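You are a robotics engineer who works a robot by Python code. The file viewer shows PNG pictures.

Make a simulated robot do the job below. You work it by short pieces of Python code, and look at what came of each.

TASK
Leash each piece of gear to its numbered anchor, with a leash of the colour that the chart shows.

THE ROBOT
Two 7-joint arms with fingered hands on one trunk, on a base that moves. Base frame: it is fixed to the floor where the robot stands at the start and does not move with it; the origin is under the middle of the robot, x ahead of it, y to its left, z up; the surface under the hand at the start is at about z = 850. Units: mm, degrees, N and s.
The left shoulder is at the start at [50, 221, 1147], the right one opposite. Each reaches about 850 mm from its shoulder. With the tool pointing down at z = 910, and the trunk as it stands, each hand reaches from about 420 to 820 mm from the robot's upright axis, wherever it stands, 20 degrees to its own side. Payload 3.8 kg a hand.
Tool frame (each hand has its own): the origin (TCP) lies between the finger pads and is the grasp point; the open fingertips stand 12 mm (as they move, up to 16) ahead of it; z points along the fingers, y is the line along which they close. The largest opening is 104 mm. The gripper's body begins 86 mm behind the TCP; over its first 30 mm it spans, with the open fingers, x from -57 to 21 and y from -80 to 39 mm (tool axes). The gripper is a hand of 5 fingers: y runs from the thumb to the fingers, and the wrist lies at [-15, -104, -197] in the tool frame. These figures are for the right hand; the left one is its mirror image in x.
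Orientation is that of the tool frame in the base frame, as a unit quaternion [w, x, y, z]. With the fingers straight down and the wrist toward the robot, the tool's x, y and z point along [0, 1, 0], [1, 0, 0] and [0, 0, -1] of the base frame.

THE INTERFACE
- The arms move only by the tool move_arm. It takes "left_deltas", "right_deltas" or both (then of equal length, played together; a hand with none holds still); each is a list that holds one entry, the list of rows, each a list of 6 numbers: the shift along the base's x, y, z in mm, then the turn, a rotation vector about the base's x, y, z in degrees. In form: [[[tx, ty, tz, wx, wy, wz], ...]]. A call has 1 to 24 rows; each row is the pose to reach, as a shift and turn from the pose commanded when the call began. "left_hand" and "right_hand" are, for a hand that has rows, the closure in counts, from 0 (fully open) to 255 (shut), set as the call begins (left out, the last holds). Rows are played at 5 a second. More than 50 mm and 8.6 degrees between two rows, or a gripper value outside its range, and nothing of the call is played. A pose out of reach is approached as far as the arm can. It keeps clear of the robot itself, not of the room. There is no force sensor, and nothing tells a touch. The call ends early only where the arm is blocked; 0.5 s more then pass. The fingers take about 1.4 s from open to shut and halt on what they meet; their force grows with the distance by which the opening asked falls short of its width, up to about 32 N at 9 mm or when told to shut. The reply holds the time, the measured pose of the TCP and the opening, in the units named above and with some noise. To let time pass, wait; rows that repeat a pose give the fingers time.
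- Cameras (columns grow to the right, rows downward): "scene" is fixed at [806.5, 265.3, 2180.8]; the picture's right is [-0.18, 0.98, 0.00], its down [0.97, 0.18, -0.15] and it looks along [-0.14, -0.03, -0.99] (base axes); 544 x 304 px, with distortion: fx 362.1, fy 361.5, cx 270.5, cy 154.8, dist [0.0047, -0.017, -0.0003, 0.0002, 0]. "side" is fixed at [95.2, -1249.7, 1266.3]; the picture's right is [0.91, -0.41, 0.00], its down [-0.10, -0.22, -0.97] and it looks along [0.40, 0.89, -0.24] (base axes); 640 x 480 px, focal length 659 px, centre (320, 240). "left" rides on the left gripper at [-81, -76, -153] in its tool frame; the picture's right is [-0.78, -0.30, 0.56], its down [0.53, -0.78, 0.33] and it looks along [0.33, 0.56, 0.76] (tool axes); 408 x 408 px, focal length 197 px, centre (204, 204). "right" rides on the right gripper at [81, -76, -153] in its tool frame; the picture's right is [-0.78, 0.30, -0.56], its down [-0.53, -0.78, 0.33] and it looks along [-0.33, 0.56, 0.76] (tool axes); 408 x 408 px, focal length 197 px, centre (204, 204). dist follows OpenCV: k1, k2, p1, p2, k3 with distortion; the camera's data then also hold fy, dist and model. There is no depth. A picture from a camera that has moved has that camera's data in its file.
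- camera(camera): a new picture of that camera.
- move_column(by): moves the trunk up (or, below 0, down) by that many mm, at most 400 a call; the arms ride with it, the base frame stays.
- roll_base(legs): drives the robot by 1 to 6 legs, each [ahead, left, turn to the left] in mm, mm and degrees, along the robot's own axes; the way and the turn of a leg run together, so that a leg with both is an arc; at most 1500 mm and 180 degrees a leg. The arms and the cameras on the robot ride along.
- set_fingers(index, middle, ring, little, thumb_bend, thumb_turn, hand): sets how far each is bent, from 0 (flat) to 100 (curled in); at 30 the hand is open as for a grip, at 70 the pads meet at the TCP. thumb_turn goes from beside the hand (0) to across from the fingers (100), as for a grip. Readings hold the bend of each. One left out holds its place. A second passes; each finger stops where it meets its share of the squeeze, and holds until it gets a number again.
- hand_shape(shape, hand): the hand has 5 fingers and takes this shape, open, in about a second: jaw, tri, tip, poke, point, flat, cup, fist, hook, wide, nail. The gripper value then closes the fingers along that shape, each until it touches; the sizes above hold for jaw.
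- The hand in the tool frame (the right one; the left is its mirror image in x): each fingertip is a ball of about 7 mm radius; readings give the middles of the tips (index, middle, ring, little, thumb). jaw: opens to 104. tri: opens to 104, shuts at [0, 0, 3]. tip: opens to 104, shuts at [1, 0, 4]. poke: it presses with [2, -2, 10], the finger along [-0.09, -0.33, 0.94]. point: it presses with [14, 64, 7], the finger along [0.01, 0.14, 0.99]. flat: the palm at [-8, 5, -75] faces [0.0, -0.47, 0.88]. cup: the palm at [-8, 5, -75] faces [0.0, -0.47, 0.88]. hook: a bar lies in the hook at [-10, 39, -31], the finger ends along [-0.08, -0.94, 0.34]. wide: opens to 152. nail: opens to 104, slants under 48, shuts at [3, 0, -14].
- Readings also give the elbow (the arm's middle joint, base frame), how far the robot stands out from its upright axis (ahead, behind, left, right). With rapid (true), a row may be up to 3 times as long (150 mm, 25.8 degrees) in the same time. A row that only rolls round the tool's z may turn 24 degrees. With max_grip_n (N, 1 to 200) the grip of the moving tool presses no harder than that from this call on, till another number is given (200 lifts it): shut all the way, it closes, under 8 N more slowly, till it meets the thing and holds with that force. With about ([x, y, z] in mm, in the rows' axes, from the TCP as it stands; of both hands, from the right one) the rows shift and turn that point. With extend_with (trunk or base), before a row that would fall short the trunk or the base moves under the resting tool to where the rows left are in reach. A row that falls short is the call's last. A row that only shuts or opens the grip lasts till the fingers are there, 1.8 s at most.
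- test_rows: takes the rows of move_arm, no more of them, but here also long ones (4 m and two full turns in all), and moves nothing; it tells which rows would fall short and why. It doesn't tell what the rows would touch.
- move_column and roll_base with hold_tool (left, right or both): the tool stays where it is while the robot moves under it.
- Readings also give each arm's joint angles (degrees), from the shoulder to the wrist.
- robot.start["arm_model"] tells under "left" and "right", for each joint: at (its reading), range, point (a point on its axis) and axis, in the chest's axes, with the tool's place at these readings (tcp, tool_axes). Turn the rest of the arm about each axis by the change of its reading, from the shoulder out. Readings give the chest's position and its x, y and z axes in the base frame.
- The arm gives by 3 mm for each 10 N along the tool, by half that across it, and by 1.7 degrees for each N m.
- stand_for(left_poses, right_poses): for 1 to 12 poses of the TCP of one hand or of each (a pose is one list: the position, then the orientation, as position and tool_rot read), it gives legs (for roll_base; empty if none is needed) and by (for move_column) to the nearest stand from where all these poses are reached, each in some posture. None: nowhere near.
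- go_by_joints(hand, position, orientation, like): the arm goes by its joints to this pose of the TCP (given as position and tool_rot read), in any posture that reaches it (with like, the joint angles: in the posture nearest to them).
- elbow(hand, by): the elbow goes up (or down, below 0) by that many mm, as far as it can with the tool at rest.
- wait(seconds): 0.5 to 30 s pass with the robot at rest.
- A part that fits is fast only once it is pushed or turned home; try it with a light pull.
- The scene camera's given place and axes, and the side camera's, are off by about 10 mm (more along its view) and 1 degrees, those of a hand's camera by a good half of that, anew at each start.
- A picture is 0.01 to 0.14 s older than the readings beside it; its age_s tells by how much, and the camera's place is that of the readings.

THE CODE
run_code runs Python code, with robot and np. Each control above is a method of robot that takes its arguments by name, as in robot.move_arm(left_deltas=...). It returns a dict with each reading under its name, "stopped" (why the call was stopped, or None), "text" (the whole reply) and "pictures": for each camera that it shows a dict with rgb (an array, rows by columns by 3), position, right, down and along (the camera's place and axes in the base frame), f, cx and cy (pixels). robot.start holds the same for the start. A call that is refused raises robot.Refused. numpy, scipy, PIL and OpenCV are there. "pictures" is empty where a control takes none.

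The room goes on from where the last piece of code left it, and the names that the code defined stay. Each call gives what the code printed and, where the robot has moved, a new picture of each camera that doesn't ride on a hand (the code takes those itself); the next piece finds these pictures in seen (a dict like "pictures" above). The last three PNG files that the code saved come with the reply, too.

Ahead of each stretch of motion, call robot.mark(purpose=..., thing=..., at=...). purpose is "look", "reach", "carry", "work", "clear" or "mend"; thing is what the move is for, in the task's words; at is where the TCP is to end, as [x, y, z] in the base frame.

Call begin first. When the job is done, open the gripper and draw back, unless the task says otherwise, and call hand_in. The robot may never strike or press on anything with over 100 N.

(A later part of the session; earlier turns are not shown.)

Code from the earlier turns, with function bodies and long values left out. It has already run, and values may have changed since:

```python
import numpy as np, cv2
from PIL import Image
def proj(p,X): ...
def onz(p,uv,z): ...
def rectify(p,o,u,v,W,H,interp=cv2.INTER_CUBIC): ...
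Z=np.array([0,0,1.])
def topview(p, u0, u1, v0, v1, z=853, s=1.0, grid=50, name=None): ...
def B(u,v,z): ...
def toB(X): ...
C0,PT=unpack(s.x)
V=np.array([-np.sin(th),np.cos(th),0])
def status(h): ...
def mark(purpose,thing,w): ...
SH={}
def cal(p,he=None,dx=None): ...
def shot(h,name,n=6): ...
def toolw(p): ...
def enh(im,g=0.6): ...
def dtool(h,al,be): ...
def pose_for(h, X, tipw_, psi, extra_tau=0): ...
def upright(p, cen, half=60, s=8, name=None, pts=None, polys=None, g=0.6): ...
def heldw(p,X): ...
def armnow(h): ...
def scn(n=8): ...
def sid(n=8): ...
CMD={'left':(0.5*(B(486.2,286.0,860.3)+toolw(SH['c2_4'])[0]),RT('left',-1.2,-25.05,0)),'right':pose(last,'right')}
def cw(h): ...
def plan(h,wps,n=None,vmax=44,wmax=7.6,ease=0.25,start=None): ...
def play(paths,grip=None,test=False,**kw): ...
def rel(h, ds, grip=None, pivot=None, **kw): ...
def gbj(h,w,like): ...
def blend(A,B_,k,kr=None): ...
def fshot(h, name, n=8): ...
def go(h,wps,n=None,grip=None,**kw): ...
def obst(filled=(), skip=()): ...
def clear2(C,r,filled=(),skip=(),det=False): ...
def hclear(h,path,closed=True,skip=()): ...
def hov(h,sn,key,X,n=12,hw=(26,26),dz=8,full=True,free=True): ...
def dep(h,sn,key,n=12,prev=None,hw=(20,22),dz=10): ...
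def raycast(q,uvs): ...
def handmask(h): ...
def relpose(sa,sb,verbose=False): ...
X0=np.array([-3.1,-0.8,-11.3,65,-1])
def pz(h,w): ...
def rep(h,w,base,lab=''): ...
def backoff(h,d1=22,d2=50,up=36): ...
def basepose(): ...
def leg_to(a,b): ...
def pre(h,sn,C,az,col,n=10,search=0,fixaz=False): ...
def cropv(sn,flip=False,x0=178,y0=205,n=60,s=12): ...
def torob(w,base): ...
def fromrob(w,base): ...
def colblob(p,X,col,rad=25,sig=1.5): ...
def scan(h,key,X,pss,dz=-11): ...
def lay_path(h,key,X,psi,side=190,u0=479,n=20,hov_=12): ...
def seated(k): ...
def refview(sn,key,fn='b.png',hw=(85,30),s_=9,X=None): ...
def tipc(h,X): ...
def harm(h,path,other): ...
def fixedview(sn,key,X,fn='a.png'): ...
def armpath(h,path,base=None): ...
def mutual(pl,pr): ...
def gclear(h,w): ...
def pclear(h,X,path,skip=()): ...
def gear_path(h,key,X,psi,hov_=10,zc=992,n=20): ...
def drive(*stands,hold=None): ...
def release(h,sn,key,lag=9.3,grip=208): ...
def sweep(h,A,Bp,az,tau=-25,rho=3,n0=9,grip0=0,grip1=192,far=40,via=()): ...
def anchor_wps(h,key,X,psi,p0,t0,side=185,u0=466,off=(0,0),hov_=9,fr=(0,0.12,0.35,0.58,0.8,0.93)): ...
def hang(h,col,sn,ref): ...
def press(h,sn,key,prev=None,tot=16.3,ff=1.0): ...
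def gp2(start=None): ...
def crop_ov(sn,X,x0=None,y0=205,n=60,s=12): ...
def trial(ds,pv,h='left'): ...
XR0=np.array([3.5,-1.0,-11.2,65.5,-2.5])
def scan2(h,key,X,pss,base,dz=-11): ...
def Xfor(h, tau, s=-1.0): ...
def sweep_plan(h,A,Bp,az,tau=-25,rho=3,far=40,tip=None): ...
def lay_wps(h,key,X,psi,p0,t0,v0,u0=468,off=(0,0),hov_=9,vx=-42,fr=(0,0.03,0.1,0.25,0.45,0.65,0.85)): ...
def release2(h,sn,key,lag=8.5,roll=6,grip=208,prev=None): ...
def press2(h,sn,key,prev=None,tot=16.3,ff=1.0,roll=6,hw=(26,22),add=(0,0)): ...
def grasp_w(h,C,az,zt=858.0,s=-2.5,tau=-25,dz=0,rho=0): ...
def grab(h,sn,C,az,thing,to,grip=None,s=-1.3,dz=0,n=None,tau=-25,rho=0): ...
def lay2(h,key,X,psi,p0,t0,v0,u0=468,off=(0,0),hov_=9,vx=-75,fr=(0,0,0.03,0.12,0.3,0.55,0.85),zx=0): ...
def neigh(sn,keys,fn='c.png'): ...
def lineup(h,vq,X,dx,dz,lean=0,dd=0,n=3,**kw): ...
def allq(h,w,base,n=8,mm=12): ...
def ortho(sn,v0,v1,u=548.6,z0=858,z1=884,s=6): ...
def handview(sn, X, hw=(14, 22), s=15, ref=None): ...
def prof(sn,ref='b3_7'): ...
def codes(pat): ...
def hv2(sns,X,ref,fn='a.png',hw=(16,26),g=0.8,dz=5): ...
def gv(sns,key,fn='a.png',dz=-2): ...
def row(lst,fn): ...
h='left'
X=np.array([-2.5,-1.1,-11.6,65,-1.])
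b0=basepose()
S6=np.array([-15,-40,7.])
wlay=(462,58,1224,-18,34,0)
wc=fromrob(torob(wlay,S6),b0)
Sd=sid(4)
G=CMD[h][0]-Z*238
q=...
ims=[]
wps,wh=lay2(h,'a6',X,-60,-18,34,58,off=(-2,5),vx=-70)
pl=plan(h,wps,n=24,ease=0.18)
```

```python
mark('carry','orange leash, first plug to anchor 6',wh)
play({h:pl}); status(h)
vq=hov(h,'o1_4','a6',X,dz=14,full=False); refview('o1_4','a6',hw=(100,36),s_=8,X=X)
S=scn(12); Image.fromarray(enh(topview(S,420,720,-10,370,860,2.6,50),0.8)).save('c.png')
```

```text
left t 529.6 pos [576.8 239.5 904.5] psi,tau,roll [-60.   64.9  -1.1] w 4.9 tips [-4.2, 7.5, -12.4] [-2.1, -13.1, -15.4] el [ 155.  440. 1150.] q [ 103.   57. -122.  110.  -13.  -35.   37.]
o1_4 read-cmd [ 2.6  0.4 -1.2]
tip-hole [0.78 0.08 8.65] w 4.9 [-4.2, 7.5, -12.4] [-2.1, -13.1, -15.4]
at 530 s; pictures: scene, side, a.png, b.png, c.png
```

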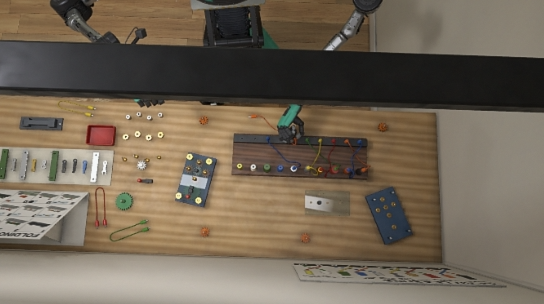

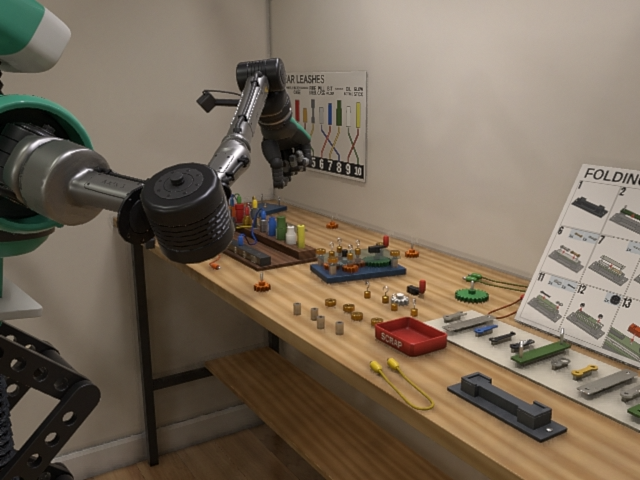

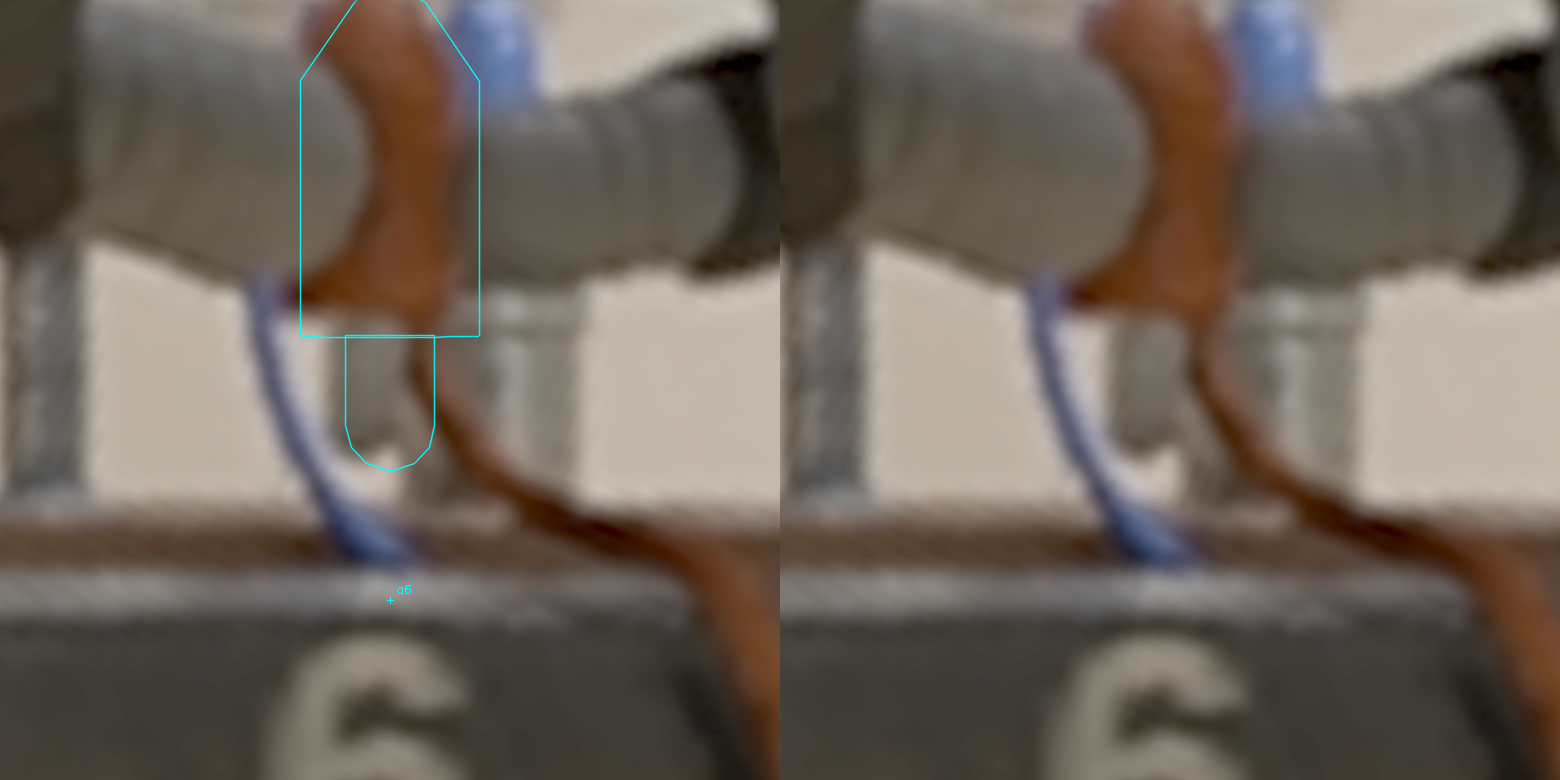

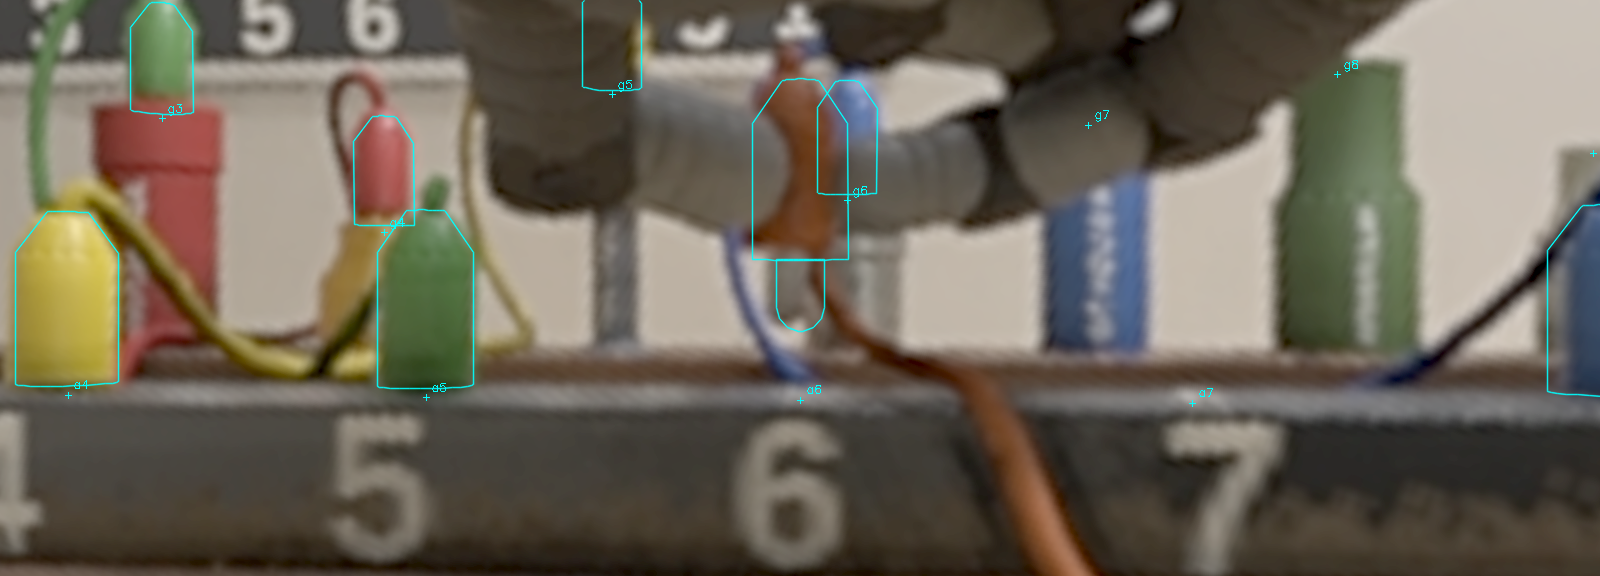

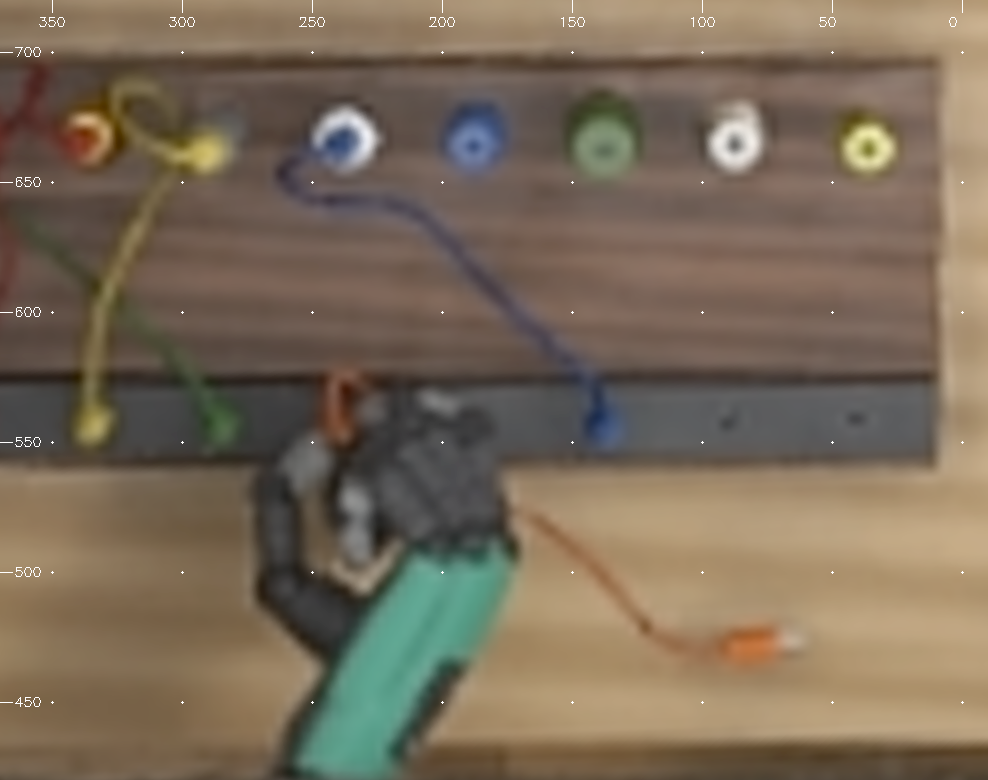

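```python
def labels(sn,ks,show=False):
    q=cal(SH[sn]); out={}; ims=[]
    for k in ks:
        v=toB(PT['a%d'%k])[1]; uv=proj(q,B(548.6,v,868))
        if not(12<uv[0]<396 and 12<uv[1]<396): continue
        g=rectify(q,B(548.6,v+12,879),-V/8,-Z/8,192,160).astype(float); ims.append(enh(g.astype(np.uint8),0.5)); m=g.min(2)
        lo,hi=np.percentile(m,25),np.percentile(m,97); w=((m-lo)/(hi-lo)-0.3).clip(0,0.5); w[:8]=0
        out[k]=round(12-(w.sum(0)*np.arange(192)).sum()/w.sum()/8,2)
    return out,np.hstack(ims)
rows_=[]
for sn,key,Xs in [('o1_4','a6',X),('y1_5','a4',X0),('y1_6','a4',X0),('g1_4','a5',X0),('b3_12','a8',np.array([2.9,-1.3,-12.0,66.3,-2.5])),('r1_8','a3',XR0)]:
    o,i_=labels(sn,range(2,11)); F,d_=heldw(SH[sn],Xs); print(sn,o,'cam',toB(cal(SH[sn])['position']).round(1),'tip',toB(F+9*d_-PT[key]).round(1),'w',SH[sn]['read'][SH[sn]['hand']+'_grip_width'])
    rows_.append(np.pad(i_,((0,2),(0,1728-i_.shape[1]),(0,0))))
Image.fromarray(np.vstack(rows_)).save('a.png')
```

```text
o1_4 {4: np.float64(0.53), 5: np.float64(0.63), 6: np.float64(0.35), 7: np.float64(-1.01), 8: np.float64(-1.19), 9: np.float64(-2.19), 10: np.float64(-2.14)} cam [384.9 219.6 895.5] tip [0.8 0.1 8.6] w 4.9
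y1_5 {2: np.float64(-0.12), 3: np.float64(-0.98), 4: np.float64(-1.37), 5: np.float64(-0.11), 6: np.float64(-0.82), 7: np.float64(-1.73), 8: np.float64(-1.21), 9: np.float64(-1.82), 10: np.float64(-1.59)} cam [393.7 389.8 895.8] tip [ 0.3 -0.1  9.1] w 4.6
y1_6 {2: np.float64(-0.61), 3: np.float64(-0.93), 4: np.float64(-0.8), 5: np.float64(0.66), 6: np.float64(0.55), 7: np.float64(0.78), 8: np.float64(0.68), 9: np.float64(1.06), 10: np.float64(1.28)} cam [393.8 387.9 885.3] tip [ 0.5 -1.8 -1.3] w 4.7
g1_4 {3: np.float64(-0.77), 4: np.float64(-1.18), 5: np.float64(-0.5), 6: np.float64(-0.37), 7: np.float64(-0.57), 8: np.float64(-0.74), 9: np.float64(-0.43), 10: np.float64(-0.89)} cam [389.7 328.4 886.1] tip [-0.1 -1.9 -0.9] w 5.0
b3_12 {3: np.float64(0.44), 4: np.float64(0.16), 5: np.float64(0.76), 6: np.float64(0.82), 7: np.float64(-0.08), 8: np.float64(0.45), 9: np.float64(-0.26), 10: np.float64(-2.26)} cam [386.8 132.6 879.2] tip [-4.6  3.  -3.4] w 5.2
r1_8 {2: np.float64(-1.15), 3: np.float64(-1.04), 4: np.float64(-0.9), 5: np.float64(-0.41)} cam [409.1 306.9 865.2] tip [ 1.5  1.3 -3.3] w 2.8
at 530 s; pictures: a.png
```

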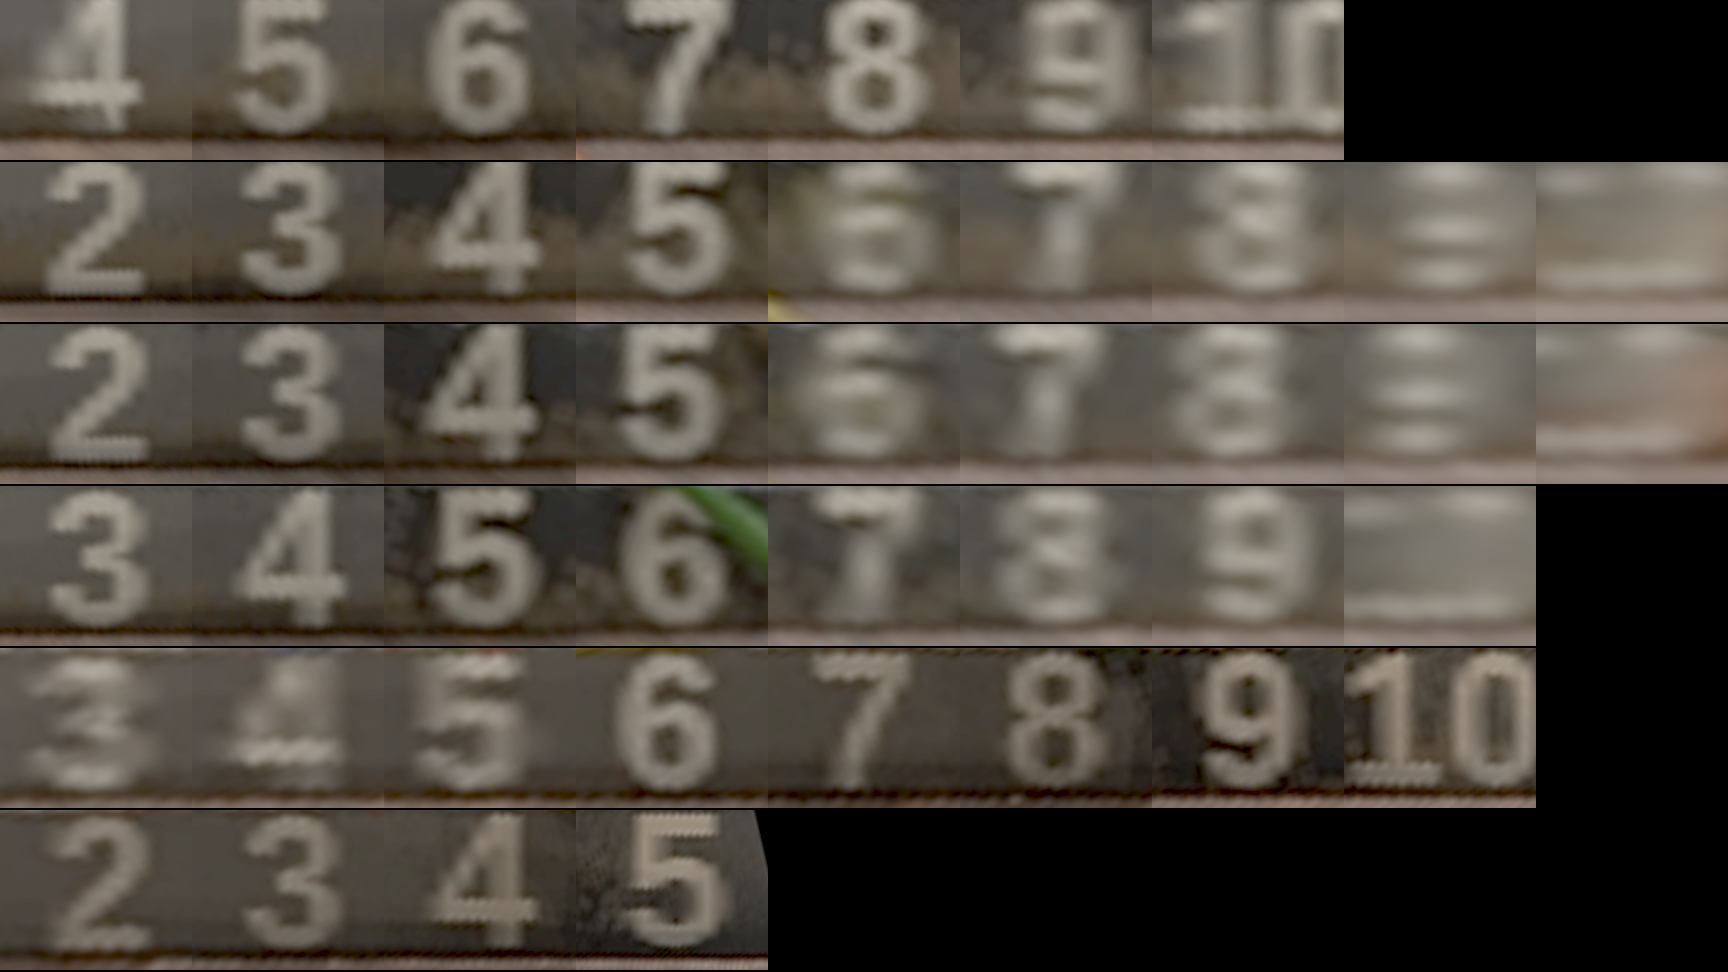

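```python
mark('work','orange leash, plug into anchor 6',pose_for(h,X,PT['a6']-Z*9,-60))
lineup(h,vq,X,1.5,-11.8,-2,-2.8,n=4,grip=255,max_grip_n=8)
im=dep(h,'o1_5','a6',hw=(26,22)); print(labels('o1_5',range(4,10))[0],toB(cal(SH['o1_5'])['position']).round(1))
```

```text
o1_5 lag(read-cmd) [ 1.8 -0.2 -0.2] w 5.3 [-4.2, 7.5, -12.4] [-2.9, -13.3, -15.5]
{4: np.float64(-0.64), 5: np.float64(-0.01), 6: np.float64(0.29), 7: np.float64(-0.64), 8: np.float64(0.05), 9: np.float64(-0.25)} [384.  217.5 884.1]
at 531 s; pictures: scene, side, a.png
```

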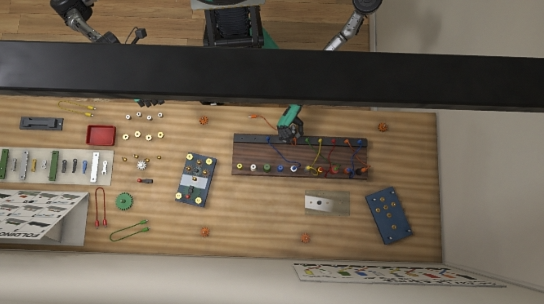

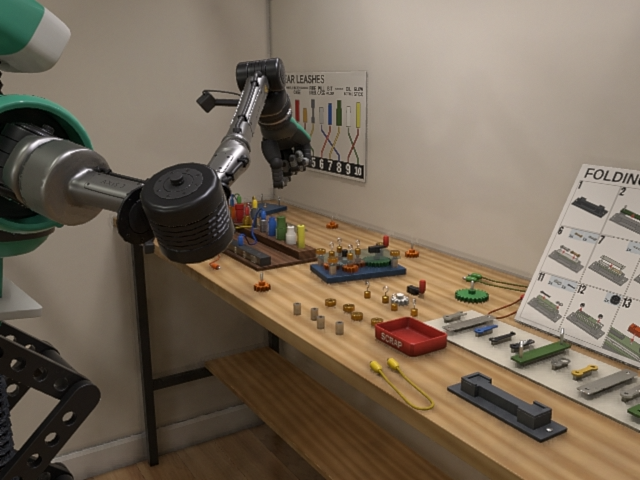

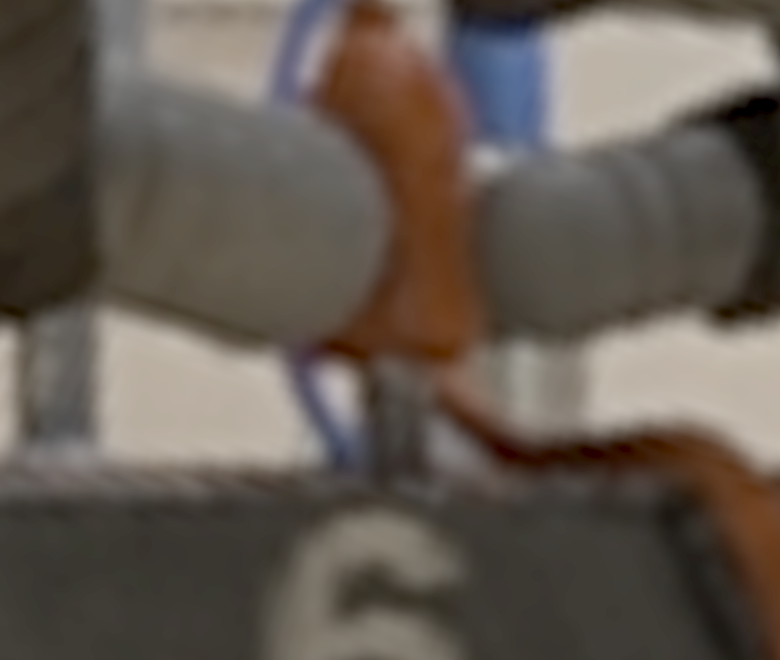

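```python
im=press2(h,'o1_6','a6',prev=im,tot=16.0,ff=0.6,roll=2.5,add=(0,-0.3)); refview('o1_6','a6',hw=(100,36),s_=8);
```

```text
o1_6 lag(read-cmd) [-0.6 -0.2  7.4] w 1.6 [-4.0, 7.8, -12.9] [-1.1, -11.9, -14.3]
camera below top 10.4 roll -5.4
at 533 s; pictures: scene, side, a.png, b.png
```

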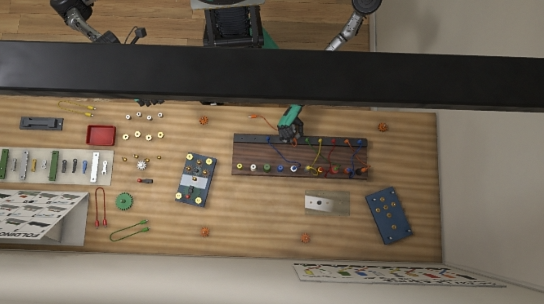

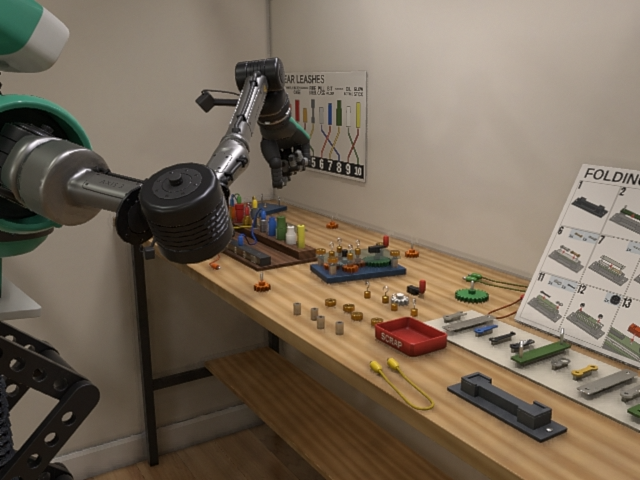

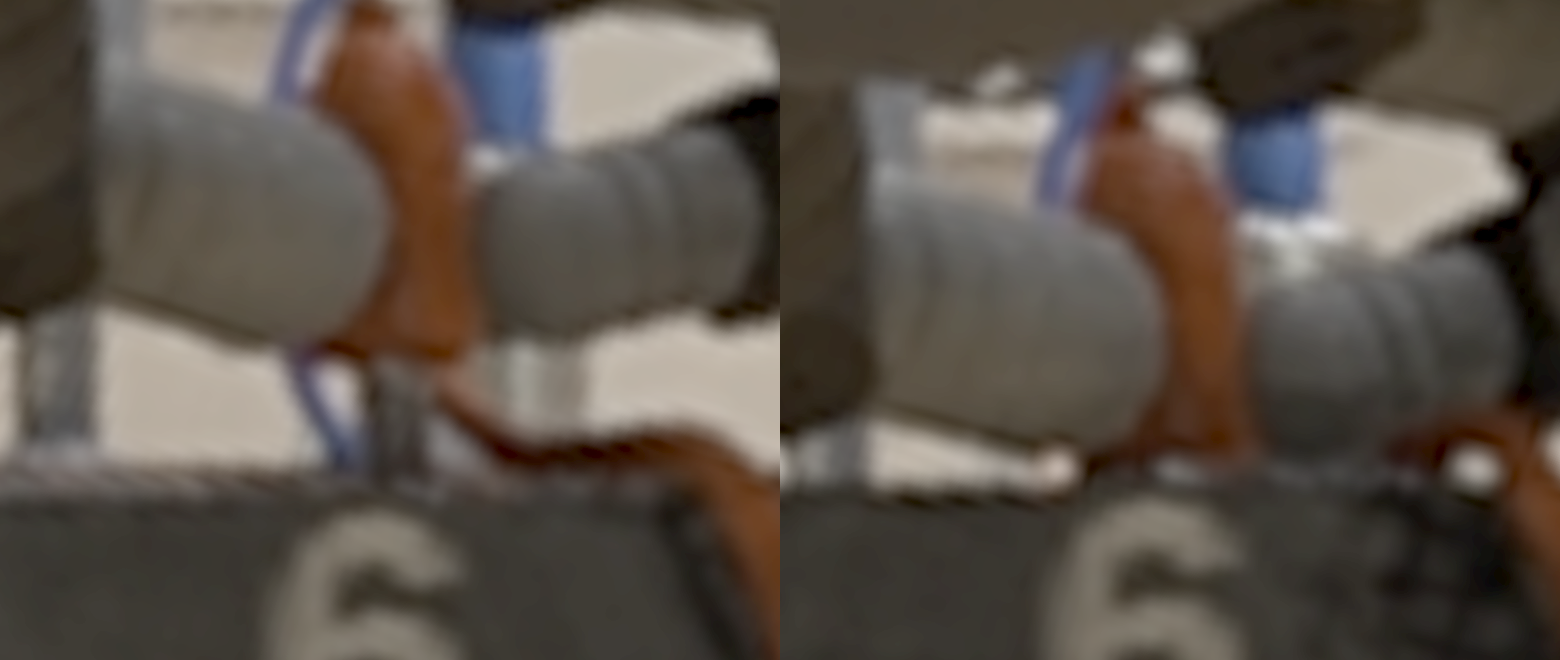

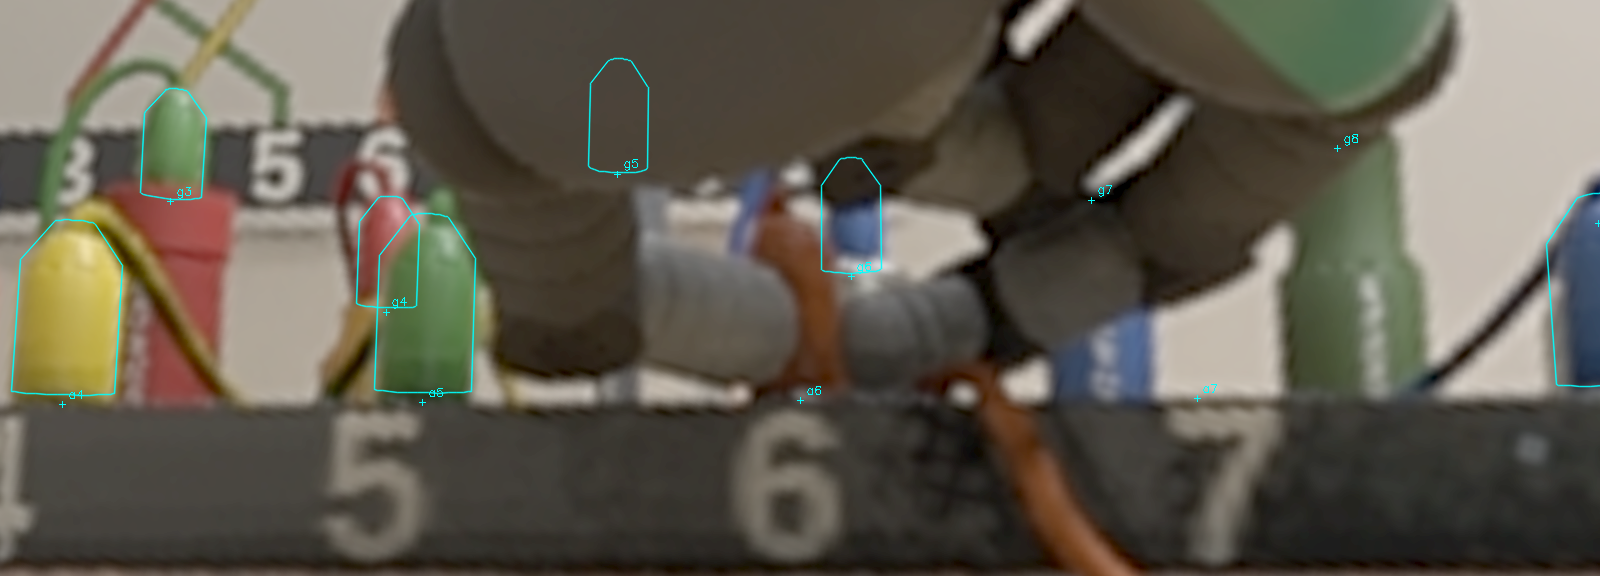

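```python
def axes(h,key,sn):
    q=cal(SH[sn]); a_=toB(PT[key]-q['position'])*[1,1,0]; a_/=np.linalg.norm(a_); return a_,np.array([a_[1],-a_[0],0])
def wiggle(h,key,sn0,sn,steps,prev=None,hp=9):
    # steps: (right, away, down, lean to the right, lean to the camera)
    a_,r_=axes(h,key,sn0); P,R=CMD[h]; pv=P+R@X[:3]-Z*hp
    rel(h,[tuple(r_*x_+a_*y_-Z*z_)+tuple(a_*l_+r_*m_) for x_,y_,z_,l_,m_ in steps],pivot=pv)
    return dep(h,sn,key,n=16,prev=prev,hw=(26,22))
im=wiggle(h,'a6','o1_6','o1_7',[(0.5,0,0.5,1.2,0),(0.9,0,1.2,2.5,1.5),(0.9,0,1.8,2.8,-1.8),(0.7,0,2.2,2,0)],prev=im); refview('o1_7','a6',hw=(100,36),s_=8);
```

```text
o1_7 lag(read-cmd) [-0.4  0.4  9.4] w 1.7 [-4.0, 7.8, -12.9] [-1.1, -11.9, -14.3]
at 534 s; pictures: scene, side, a.png, b.png
```

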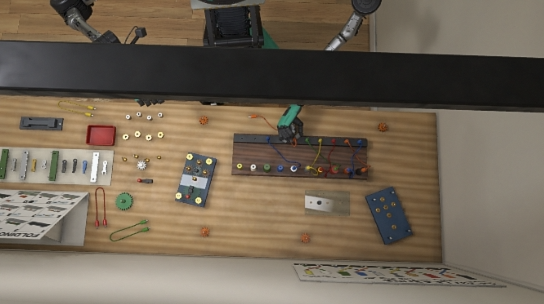

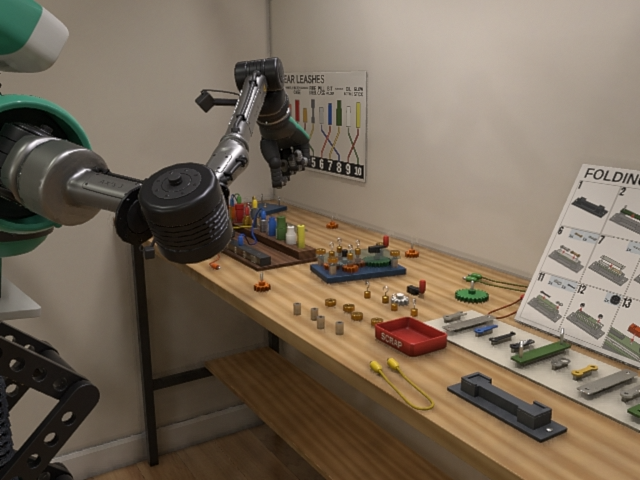

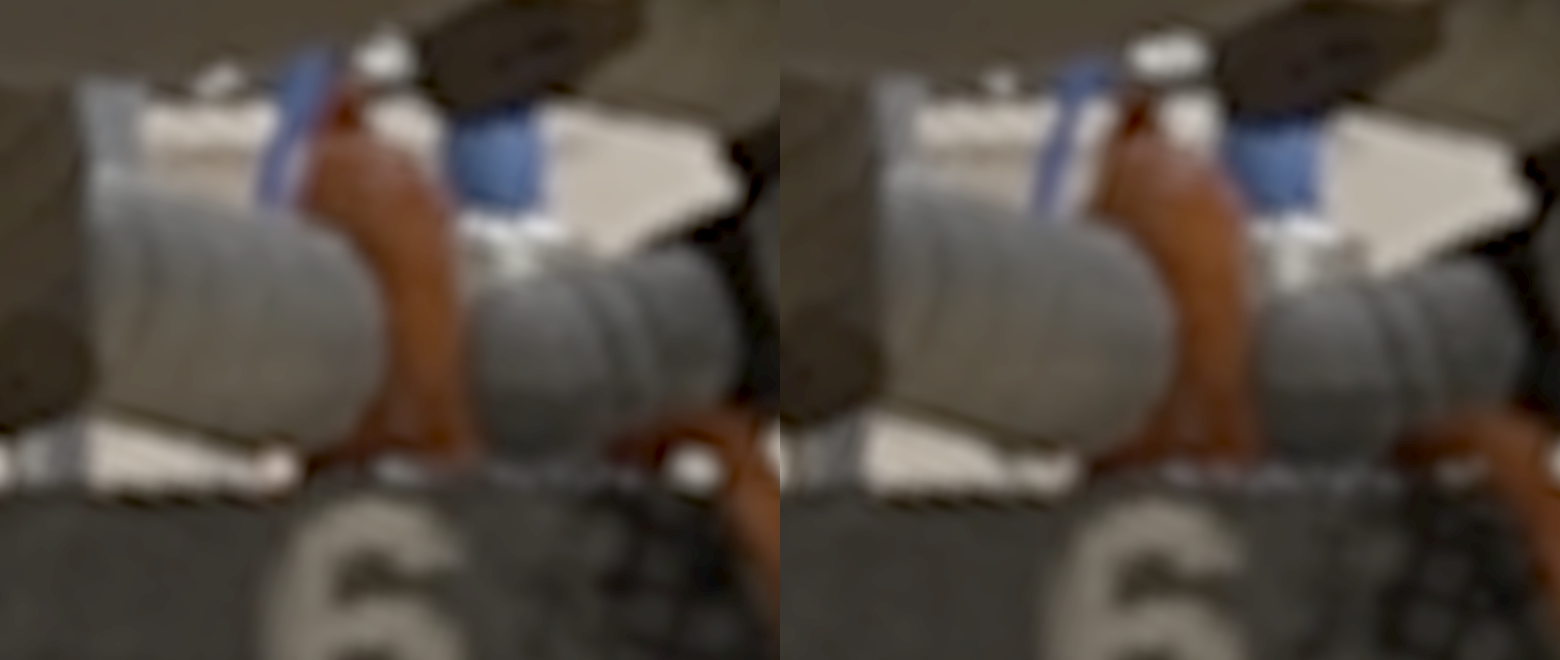

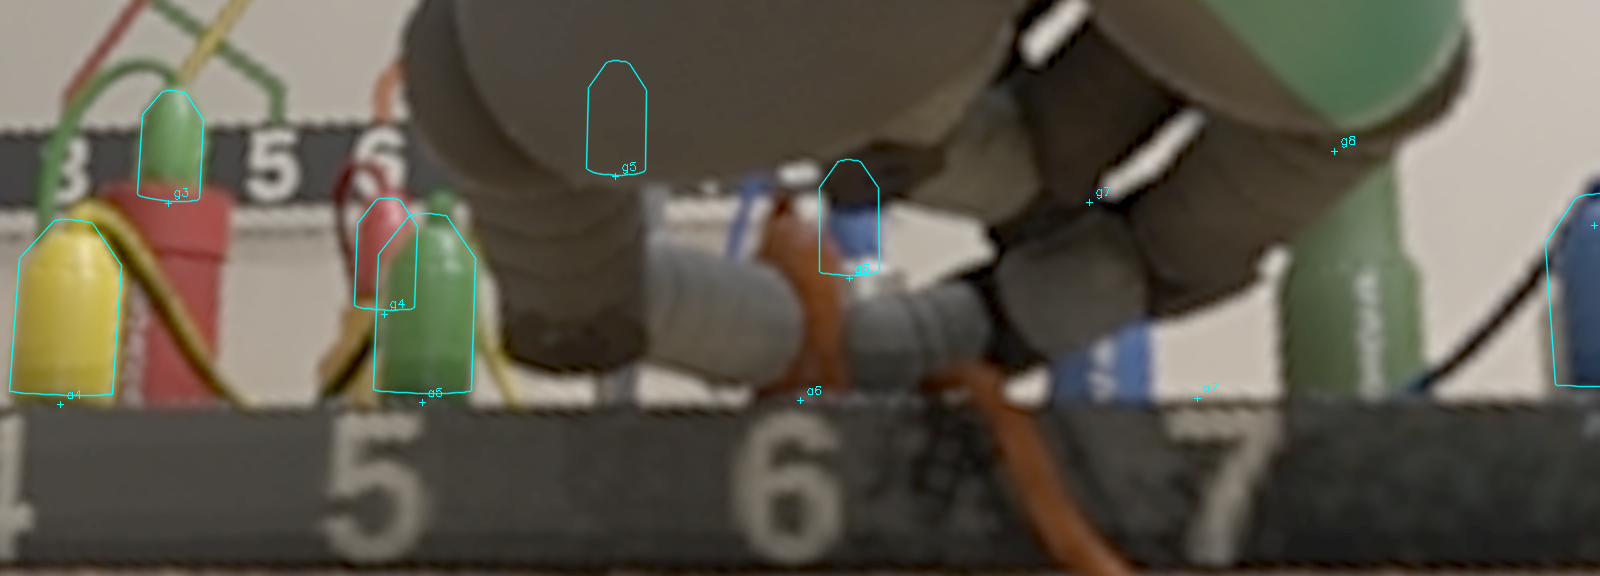

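```python
mark('clear','orange leash plug in anchor 6',np.array(cw(h)[:3])+[0,0,10])
im=release2(h,'o1_8','a6',lag=10.3,roll=1,grip=212,prev=im); refview('o1_8','a6',hw=(100,36),s_=8);
def tops(sn,keys,fn='c.png'):
    ims=[]
    for key in keys:
        i_=upright(cal(SH[sn]),PT[key]+Z*10,(11,20),15,None,None,None,g=0.5)[0].copy(); cv2.putText(i_,key,(4,14),0,0.5,(0,255,255),1)
        for y in range(0,600,30): cv2.line(i_,(0,y),(6,y),(0,255,255),1); cv2.putText(i_,str(y),(8,y+4),0,0.3,(0,255,255),1)
        ims.append(i_)
    Image.fromarray(np.hstack(ims)).save(fn)
tops('o1_8',('a4','a5','a6','a8','g3'))
```

```text
o1_8 lag(read-cmd) [ 0.2 -0.2 -0.7] w 22.0 [-2.6, 18.0, -14.4] [-2.3, -18.2, -14.5]
at 536 s; pictures: scene, side, a.png, b.png, c.png
```

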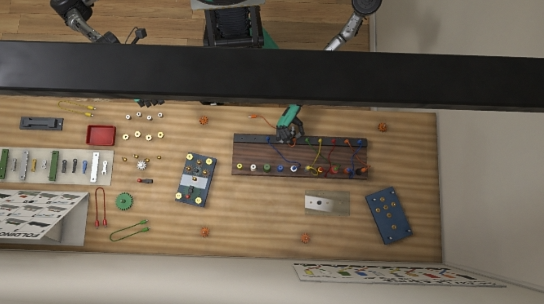

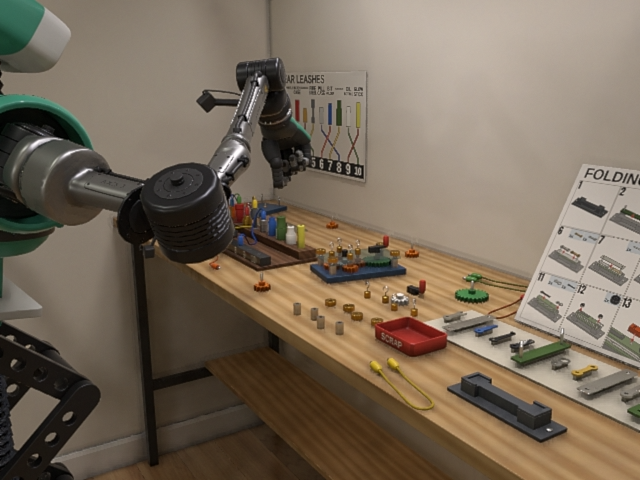

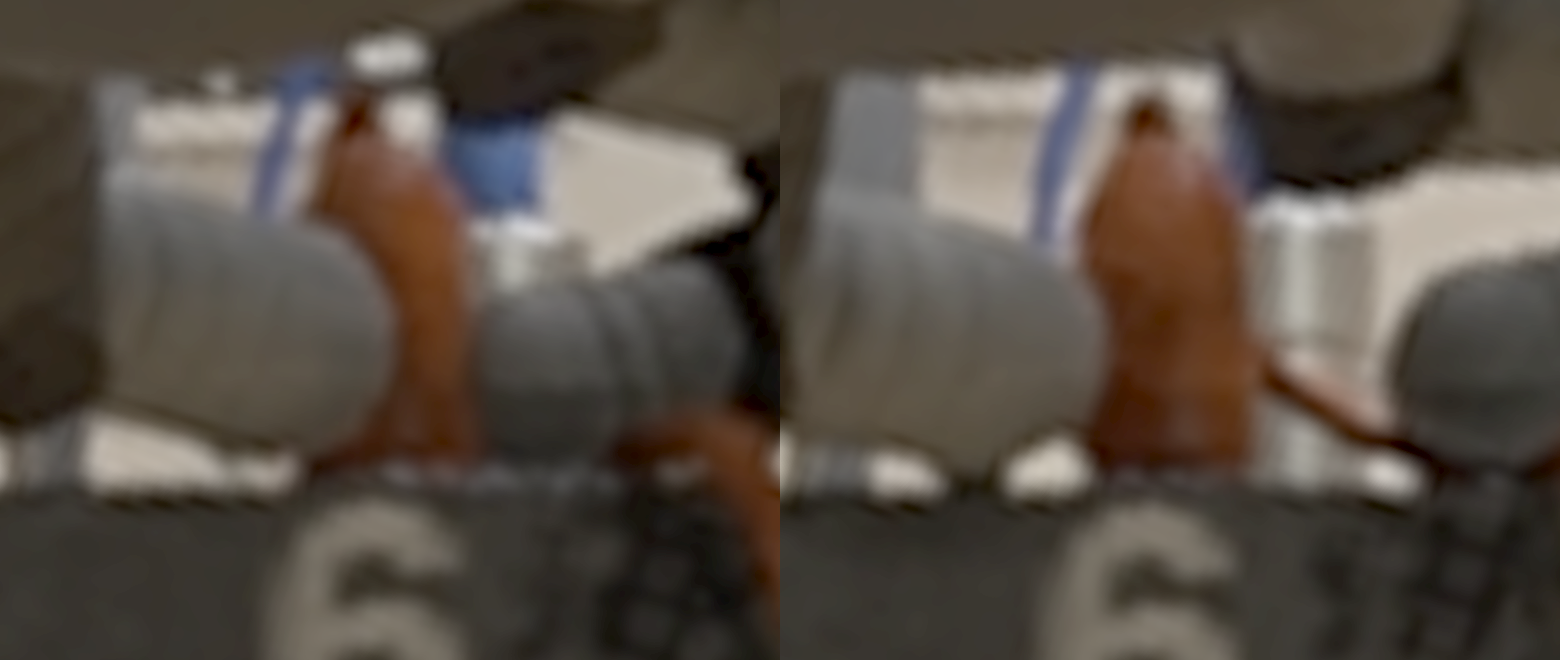

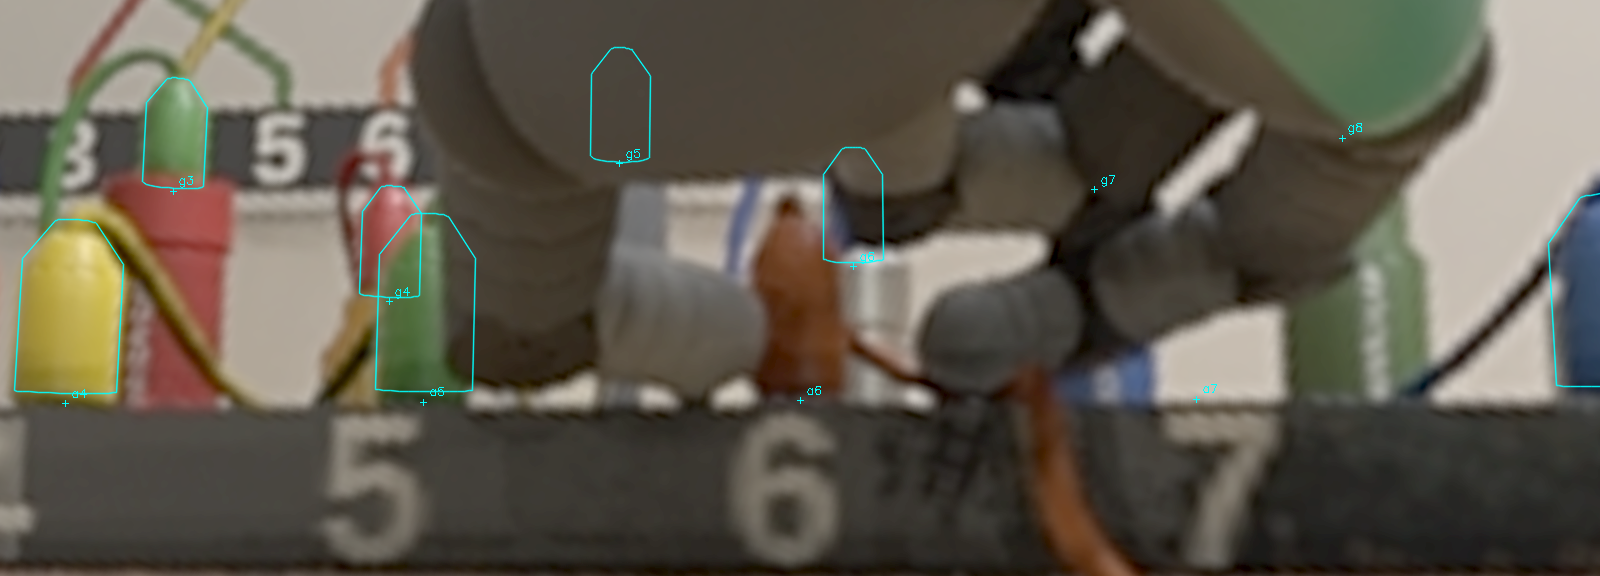

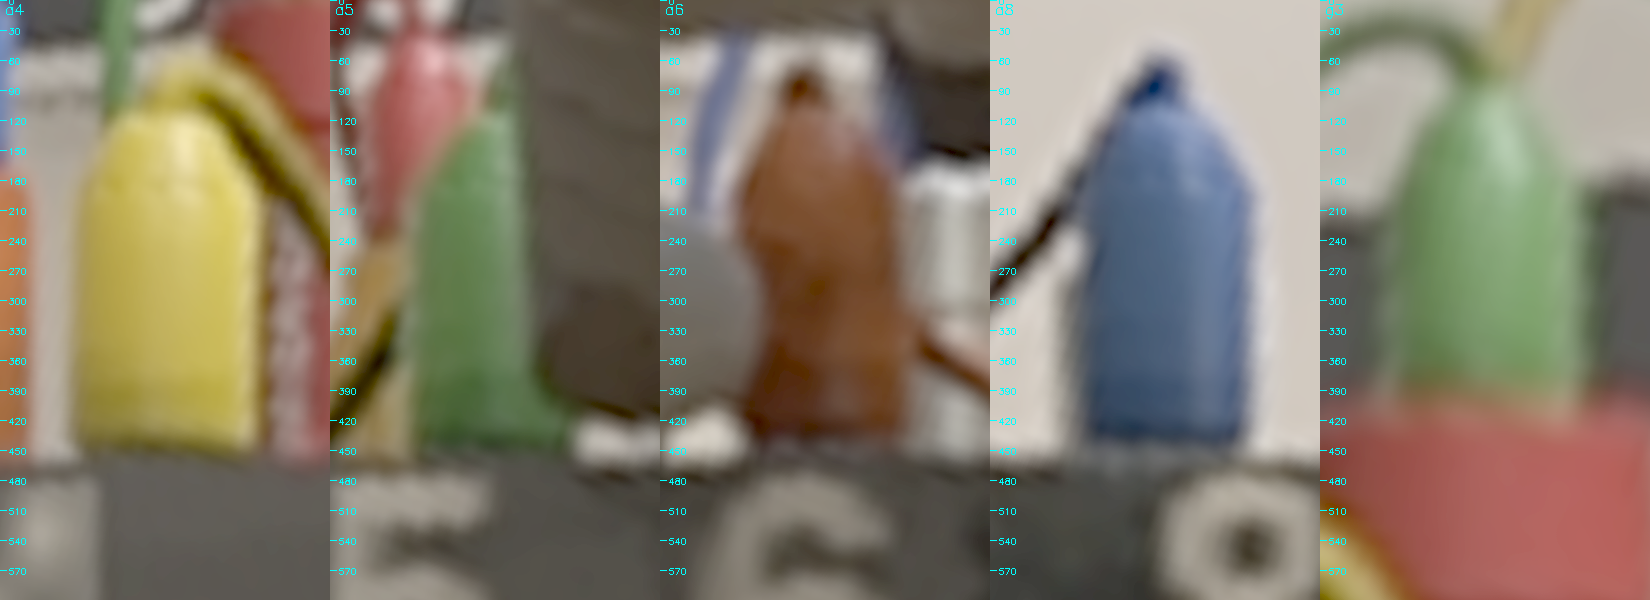

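```python
CK={2:0.0,3:0.0,4:-0.6,5:0.4,6:0.3,7:-0.3,8:0.0,9:-0.4}
def camfix(sn,ks):
    o=labels(sn,ks)[0]; c=toB(cal(SH[sn])['position']); v=np.array([toB(PT['a%d'%k])[1] for k in o]); y=np.array([o[k]-CK[k] for k in o])
    sl,ic=np.polyfit(v-c[1],y,1); d_=np.array([sl*(548.6-c[0]),-ic,0]); print(sn,'labels',y.round(1),'true-est',d_.round(1)); return d_
d_=camfix('o1_8',range(4,10)); P_,R_=toolw(SH['o1_8']); P,R=CMD[h]; zh=toB(R[:,2])*[1,1,0]; zh/=np.linalg.norm(zh); yh=np.array([zh[1],-zh[0],0])
e=toB(P_+R_@X0[:3]-PT['a6'])+d_; print('pinch-hole',e.round(1),'zh %.1f yh %.1f'%(e@zh,e@yh),np.round(cw(h),1))
for sn in('o1_5','o1_6','o1_7'):
    P_,R_=toolw(SH[sn]); e_=toB(P_+R_@X0[:3]-PT['a6'])+camfix(sn,range(4,10)); print(sn,'zh %.1f yh %.1f z %.1f'%(e_@zh,e_@yh,e_[2]))
```

```text
o1_8 labels [ 1.   0.8  0.2 -0.3 -0.2 -0.4] true-est [ 1.  -0.2  0. ]
pinch-hole [-0.9 -2.7  5.5] zh -2.1 yh 1.9 [571.1 237.3 885.  -60.   64.9  -2.6]
o1_5 labels [-0.  -0.4 -0.  -0.3  0.   0.2] true-est [-0.2  0.1  0. ]
o1_5 zh -0.7 yh 1.1 z 14.0
o1_6 labels [ 0.3  0.3 -0.  -0.5 -0.4 -0.6] true-est [0.7 0.1 0. ]
o1_6 zh -0.9 yh 0.1 z 5.5
o1_7 labels [-0.   0.2 -0.1 -0.7 -0.2 -0.3] true-est [0.3 0.2 0. ]
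o1_7 zh -1.2 yh 0.4 z 5.3
at 536 s; pictures: none, as the robot has not moved
```

```python
mark('work','orange leash, check and press plug home in anchor 6',np.array(cw(h)[:3])+zh*2.3-yh*2.2+[0,0,4.5])
rel(h,[tuple(zh*1.2-yh*1.2+Z*3),tuple(zh*2.3-yh*2.2+Z*4.5)])
rel(h,[(0,0,0)],grip=255,max_grip_n=16); shot(h,'o1_9',16); status(h)
rel(h,[tuple(Z*1.2),tuple(Z*2.4)])
im=dep(h,'o1_10','a6',n=16,prev=upright(cal(SH['o1_9']),PT['a6']+Z*10,(26,22),15)[0],hw=(26,22)); tops('o1_10',('a4','a5','a6','a8'))
```

```text
left t 537.7 pos [573.  239.  888.3] psi,tau,roll [-60.   64.9  -2.6] w 6.4 tips [-3.9, 8.8, -14.1] [-3.0, -12.0, -16.4] el [ 152.  438. 1138.] q [ 100.   57. -121.  109.  -18.  -35.   41.]
o1_10 lag(read-cmd) [ 1.7 -0.3 -3.2] w 4.0 [-2.6, 9.4, -12.7] [-2.6, -11.3, -15.4]
at 539 s; pictures: scene, side, a.png, c.png
```

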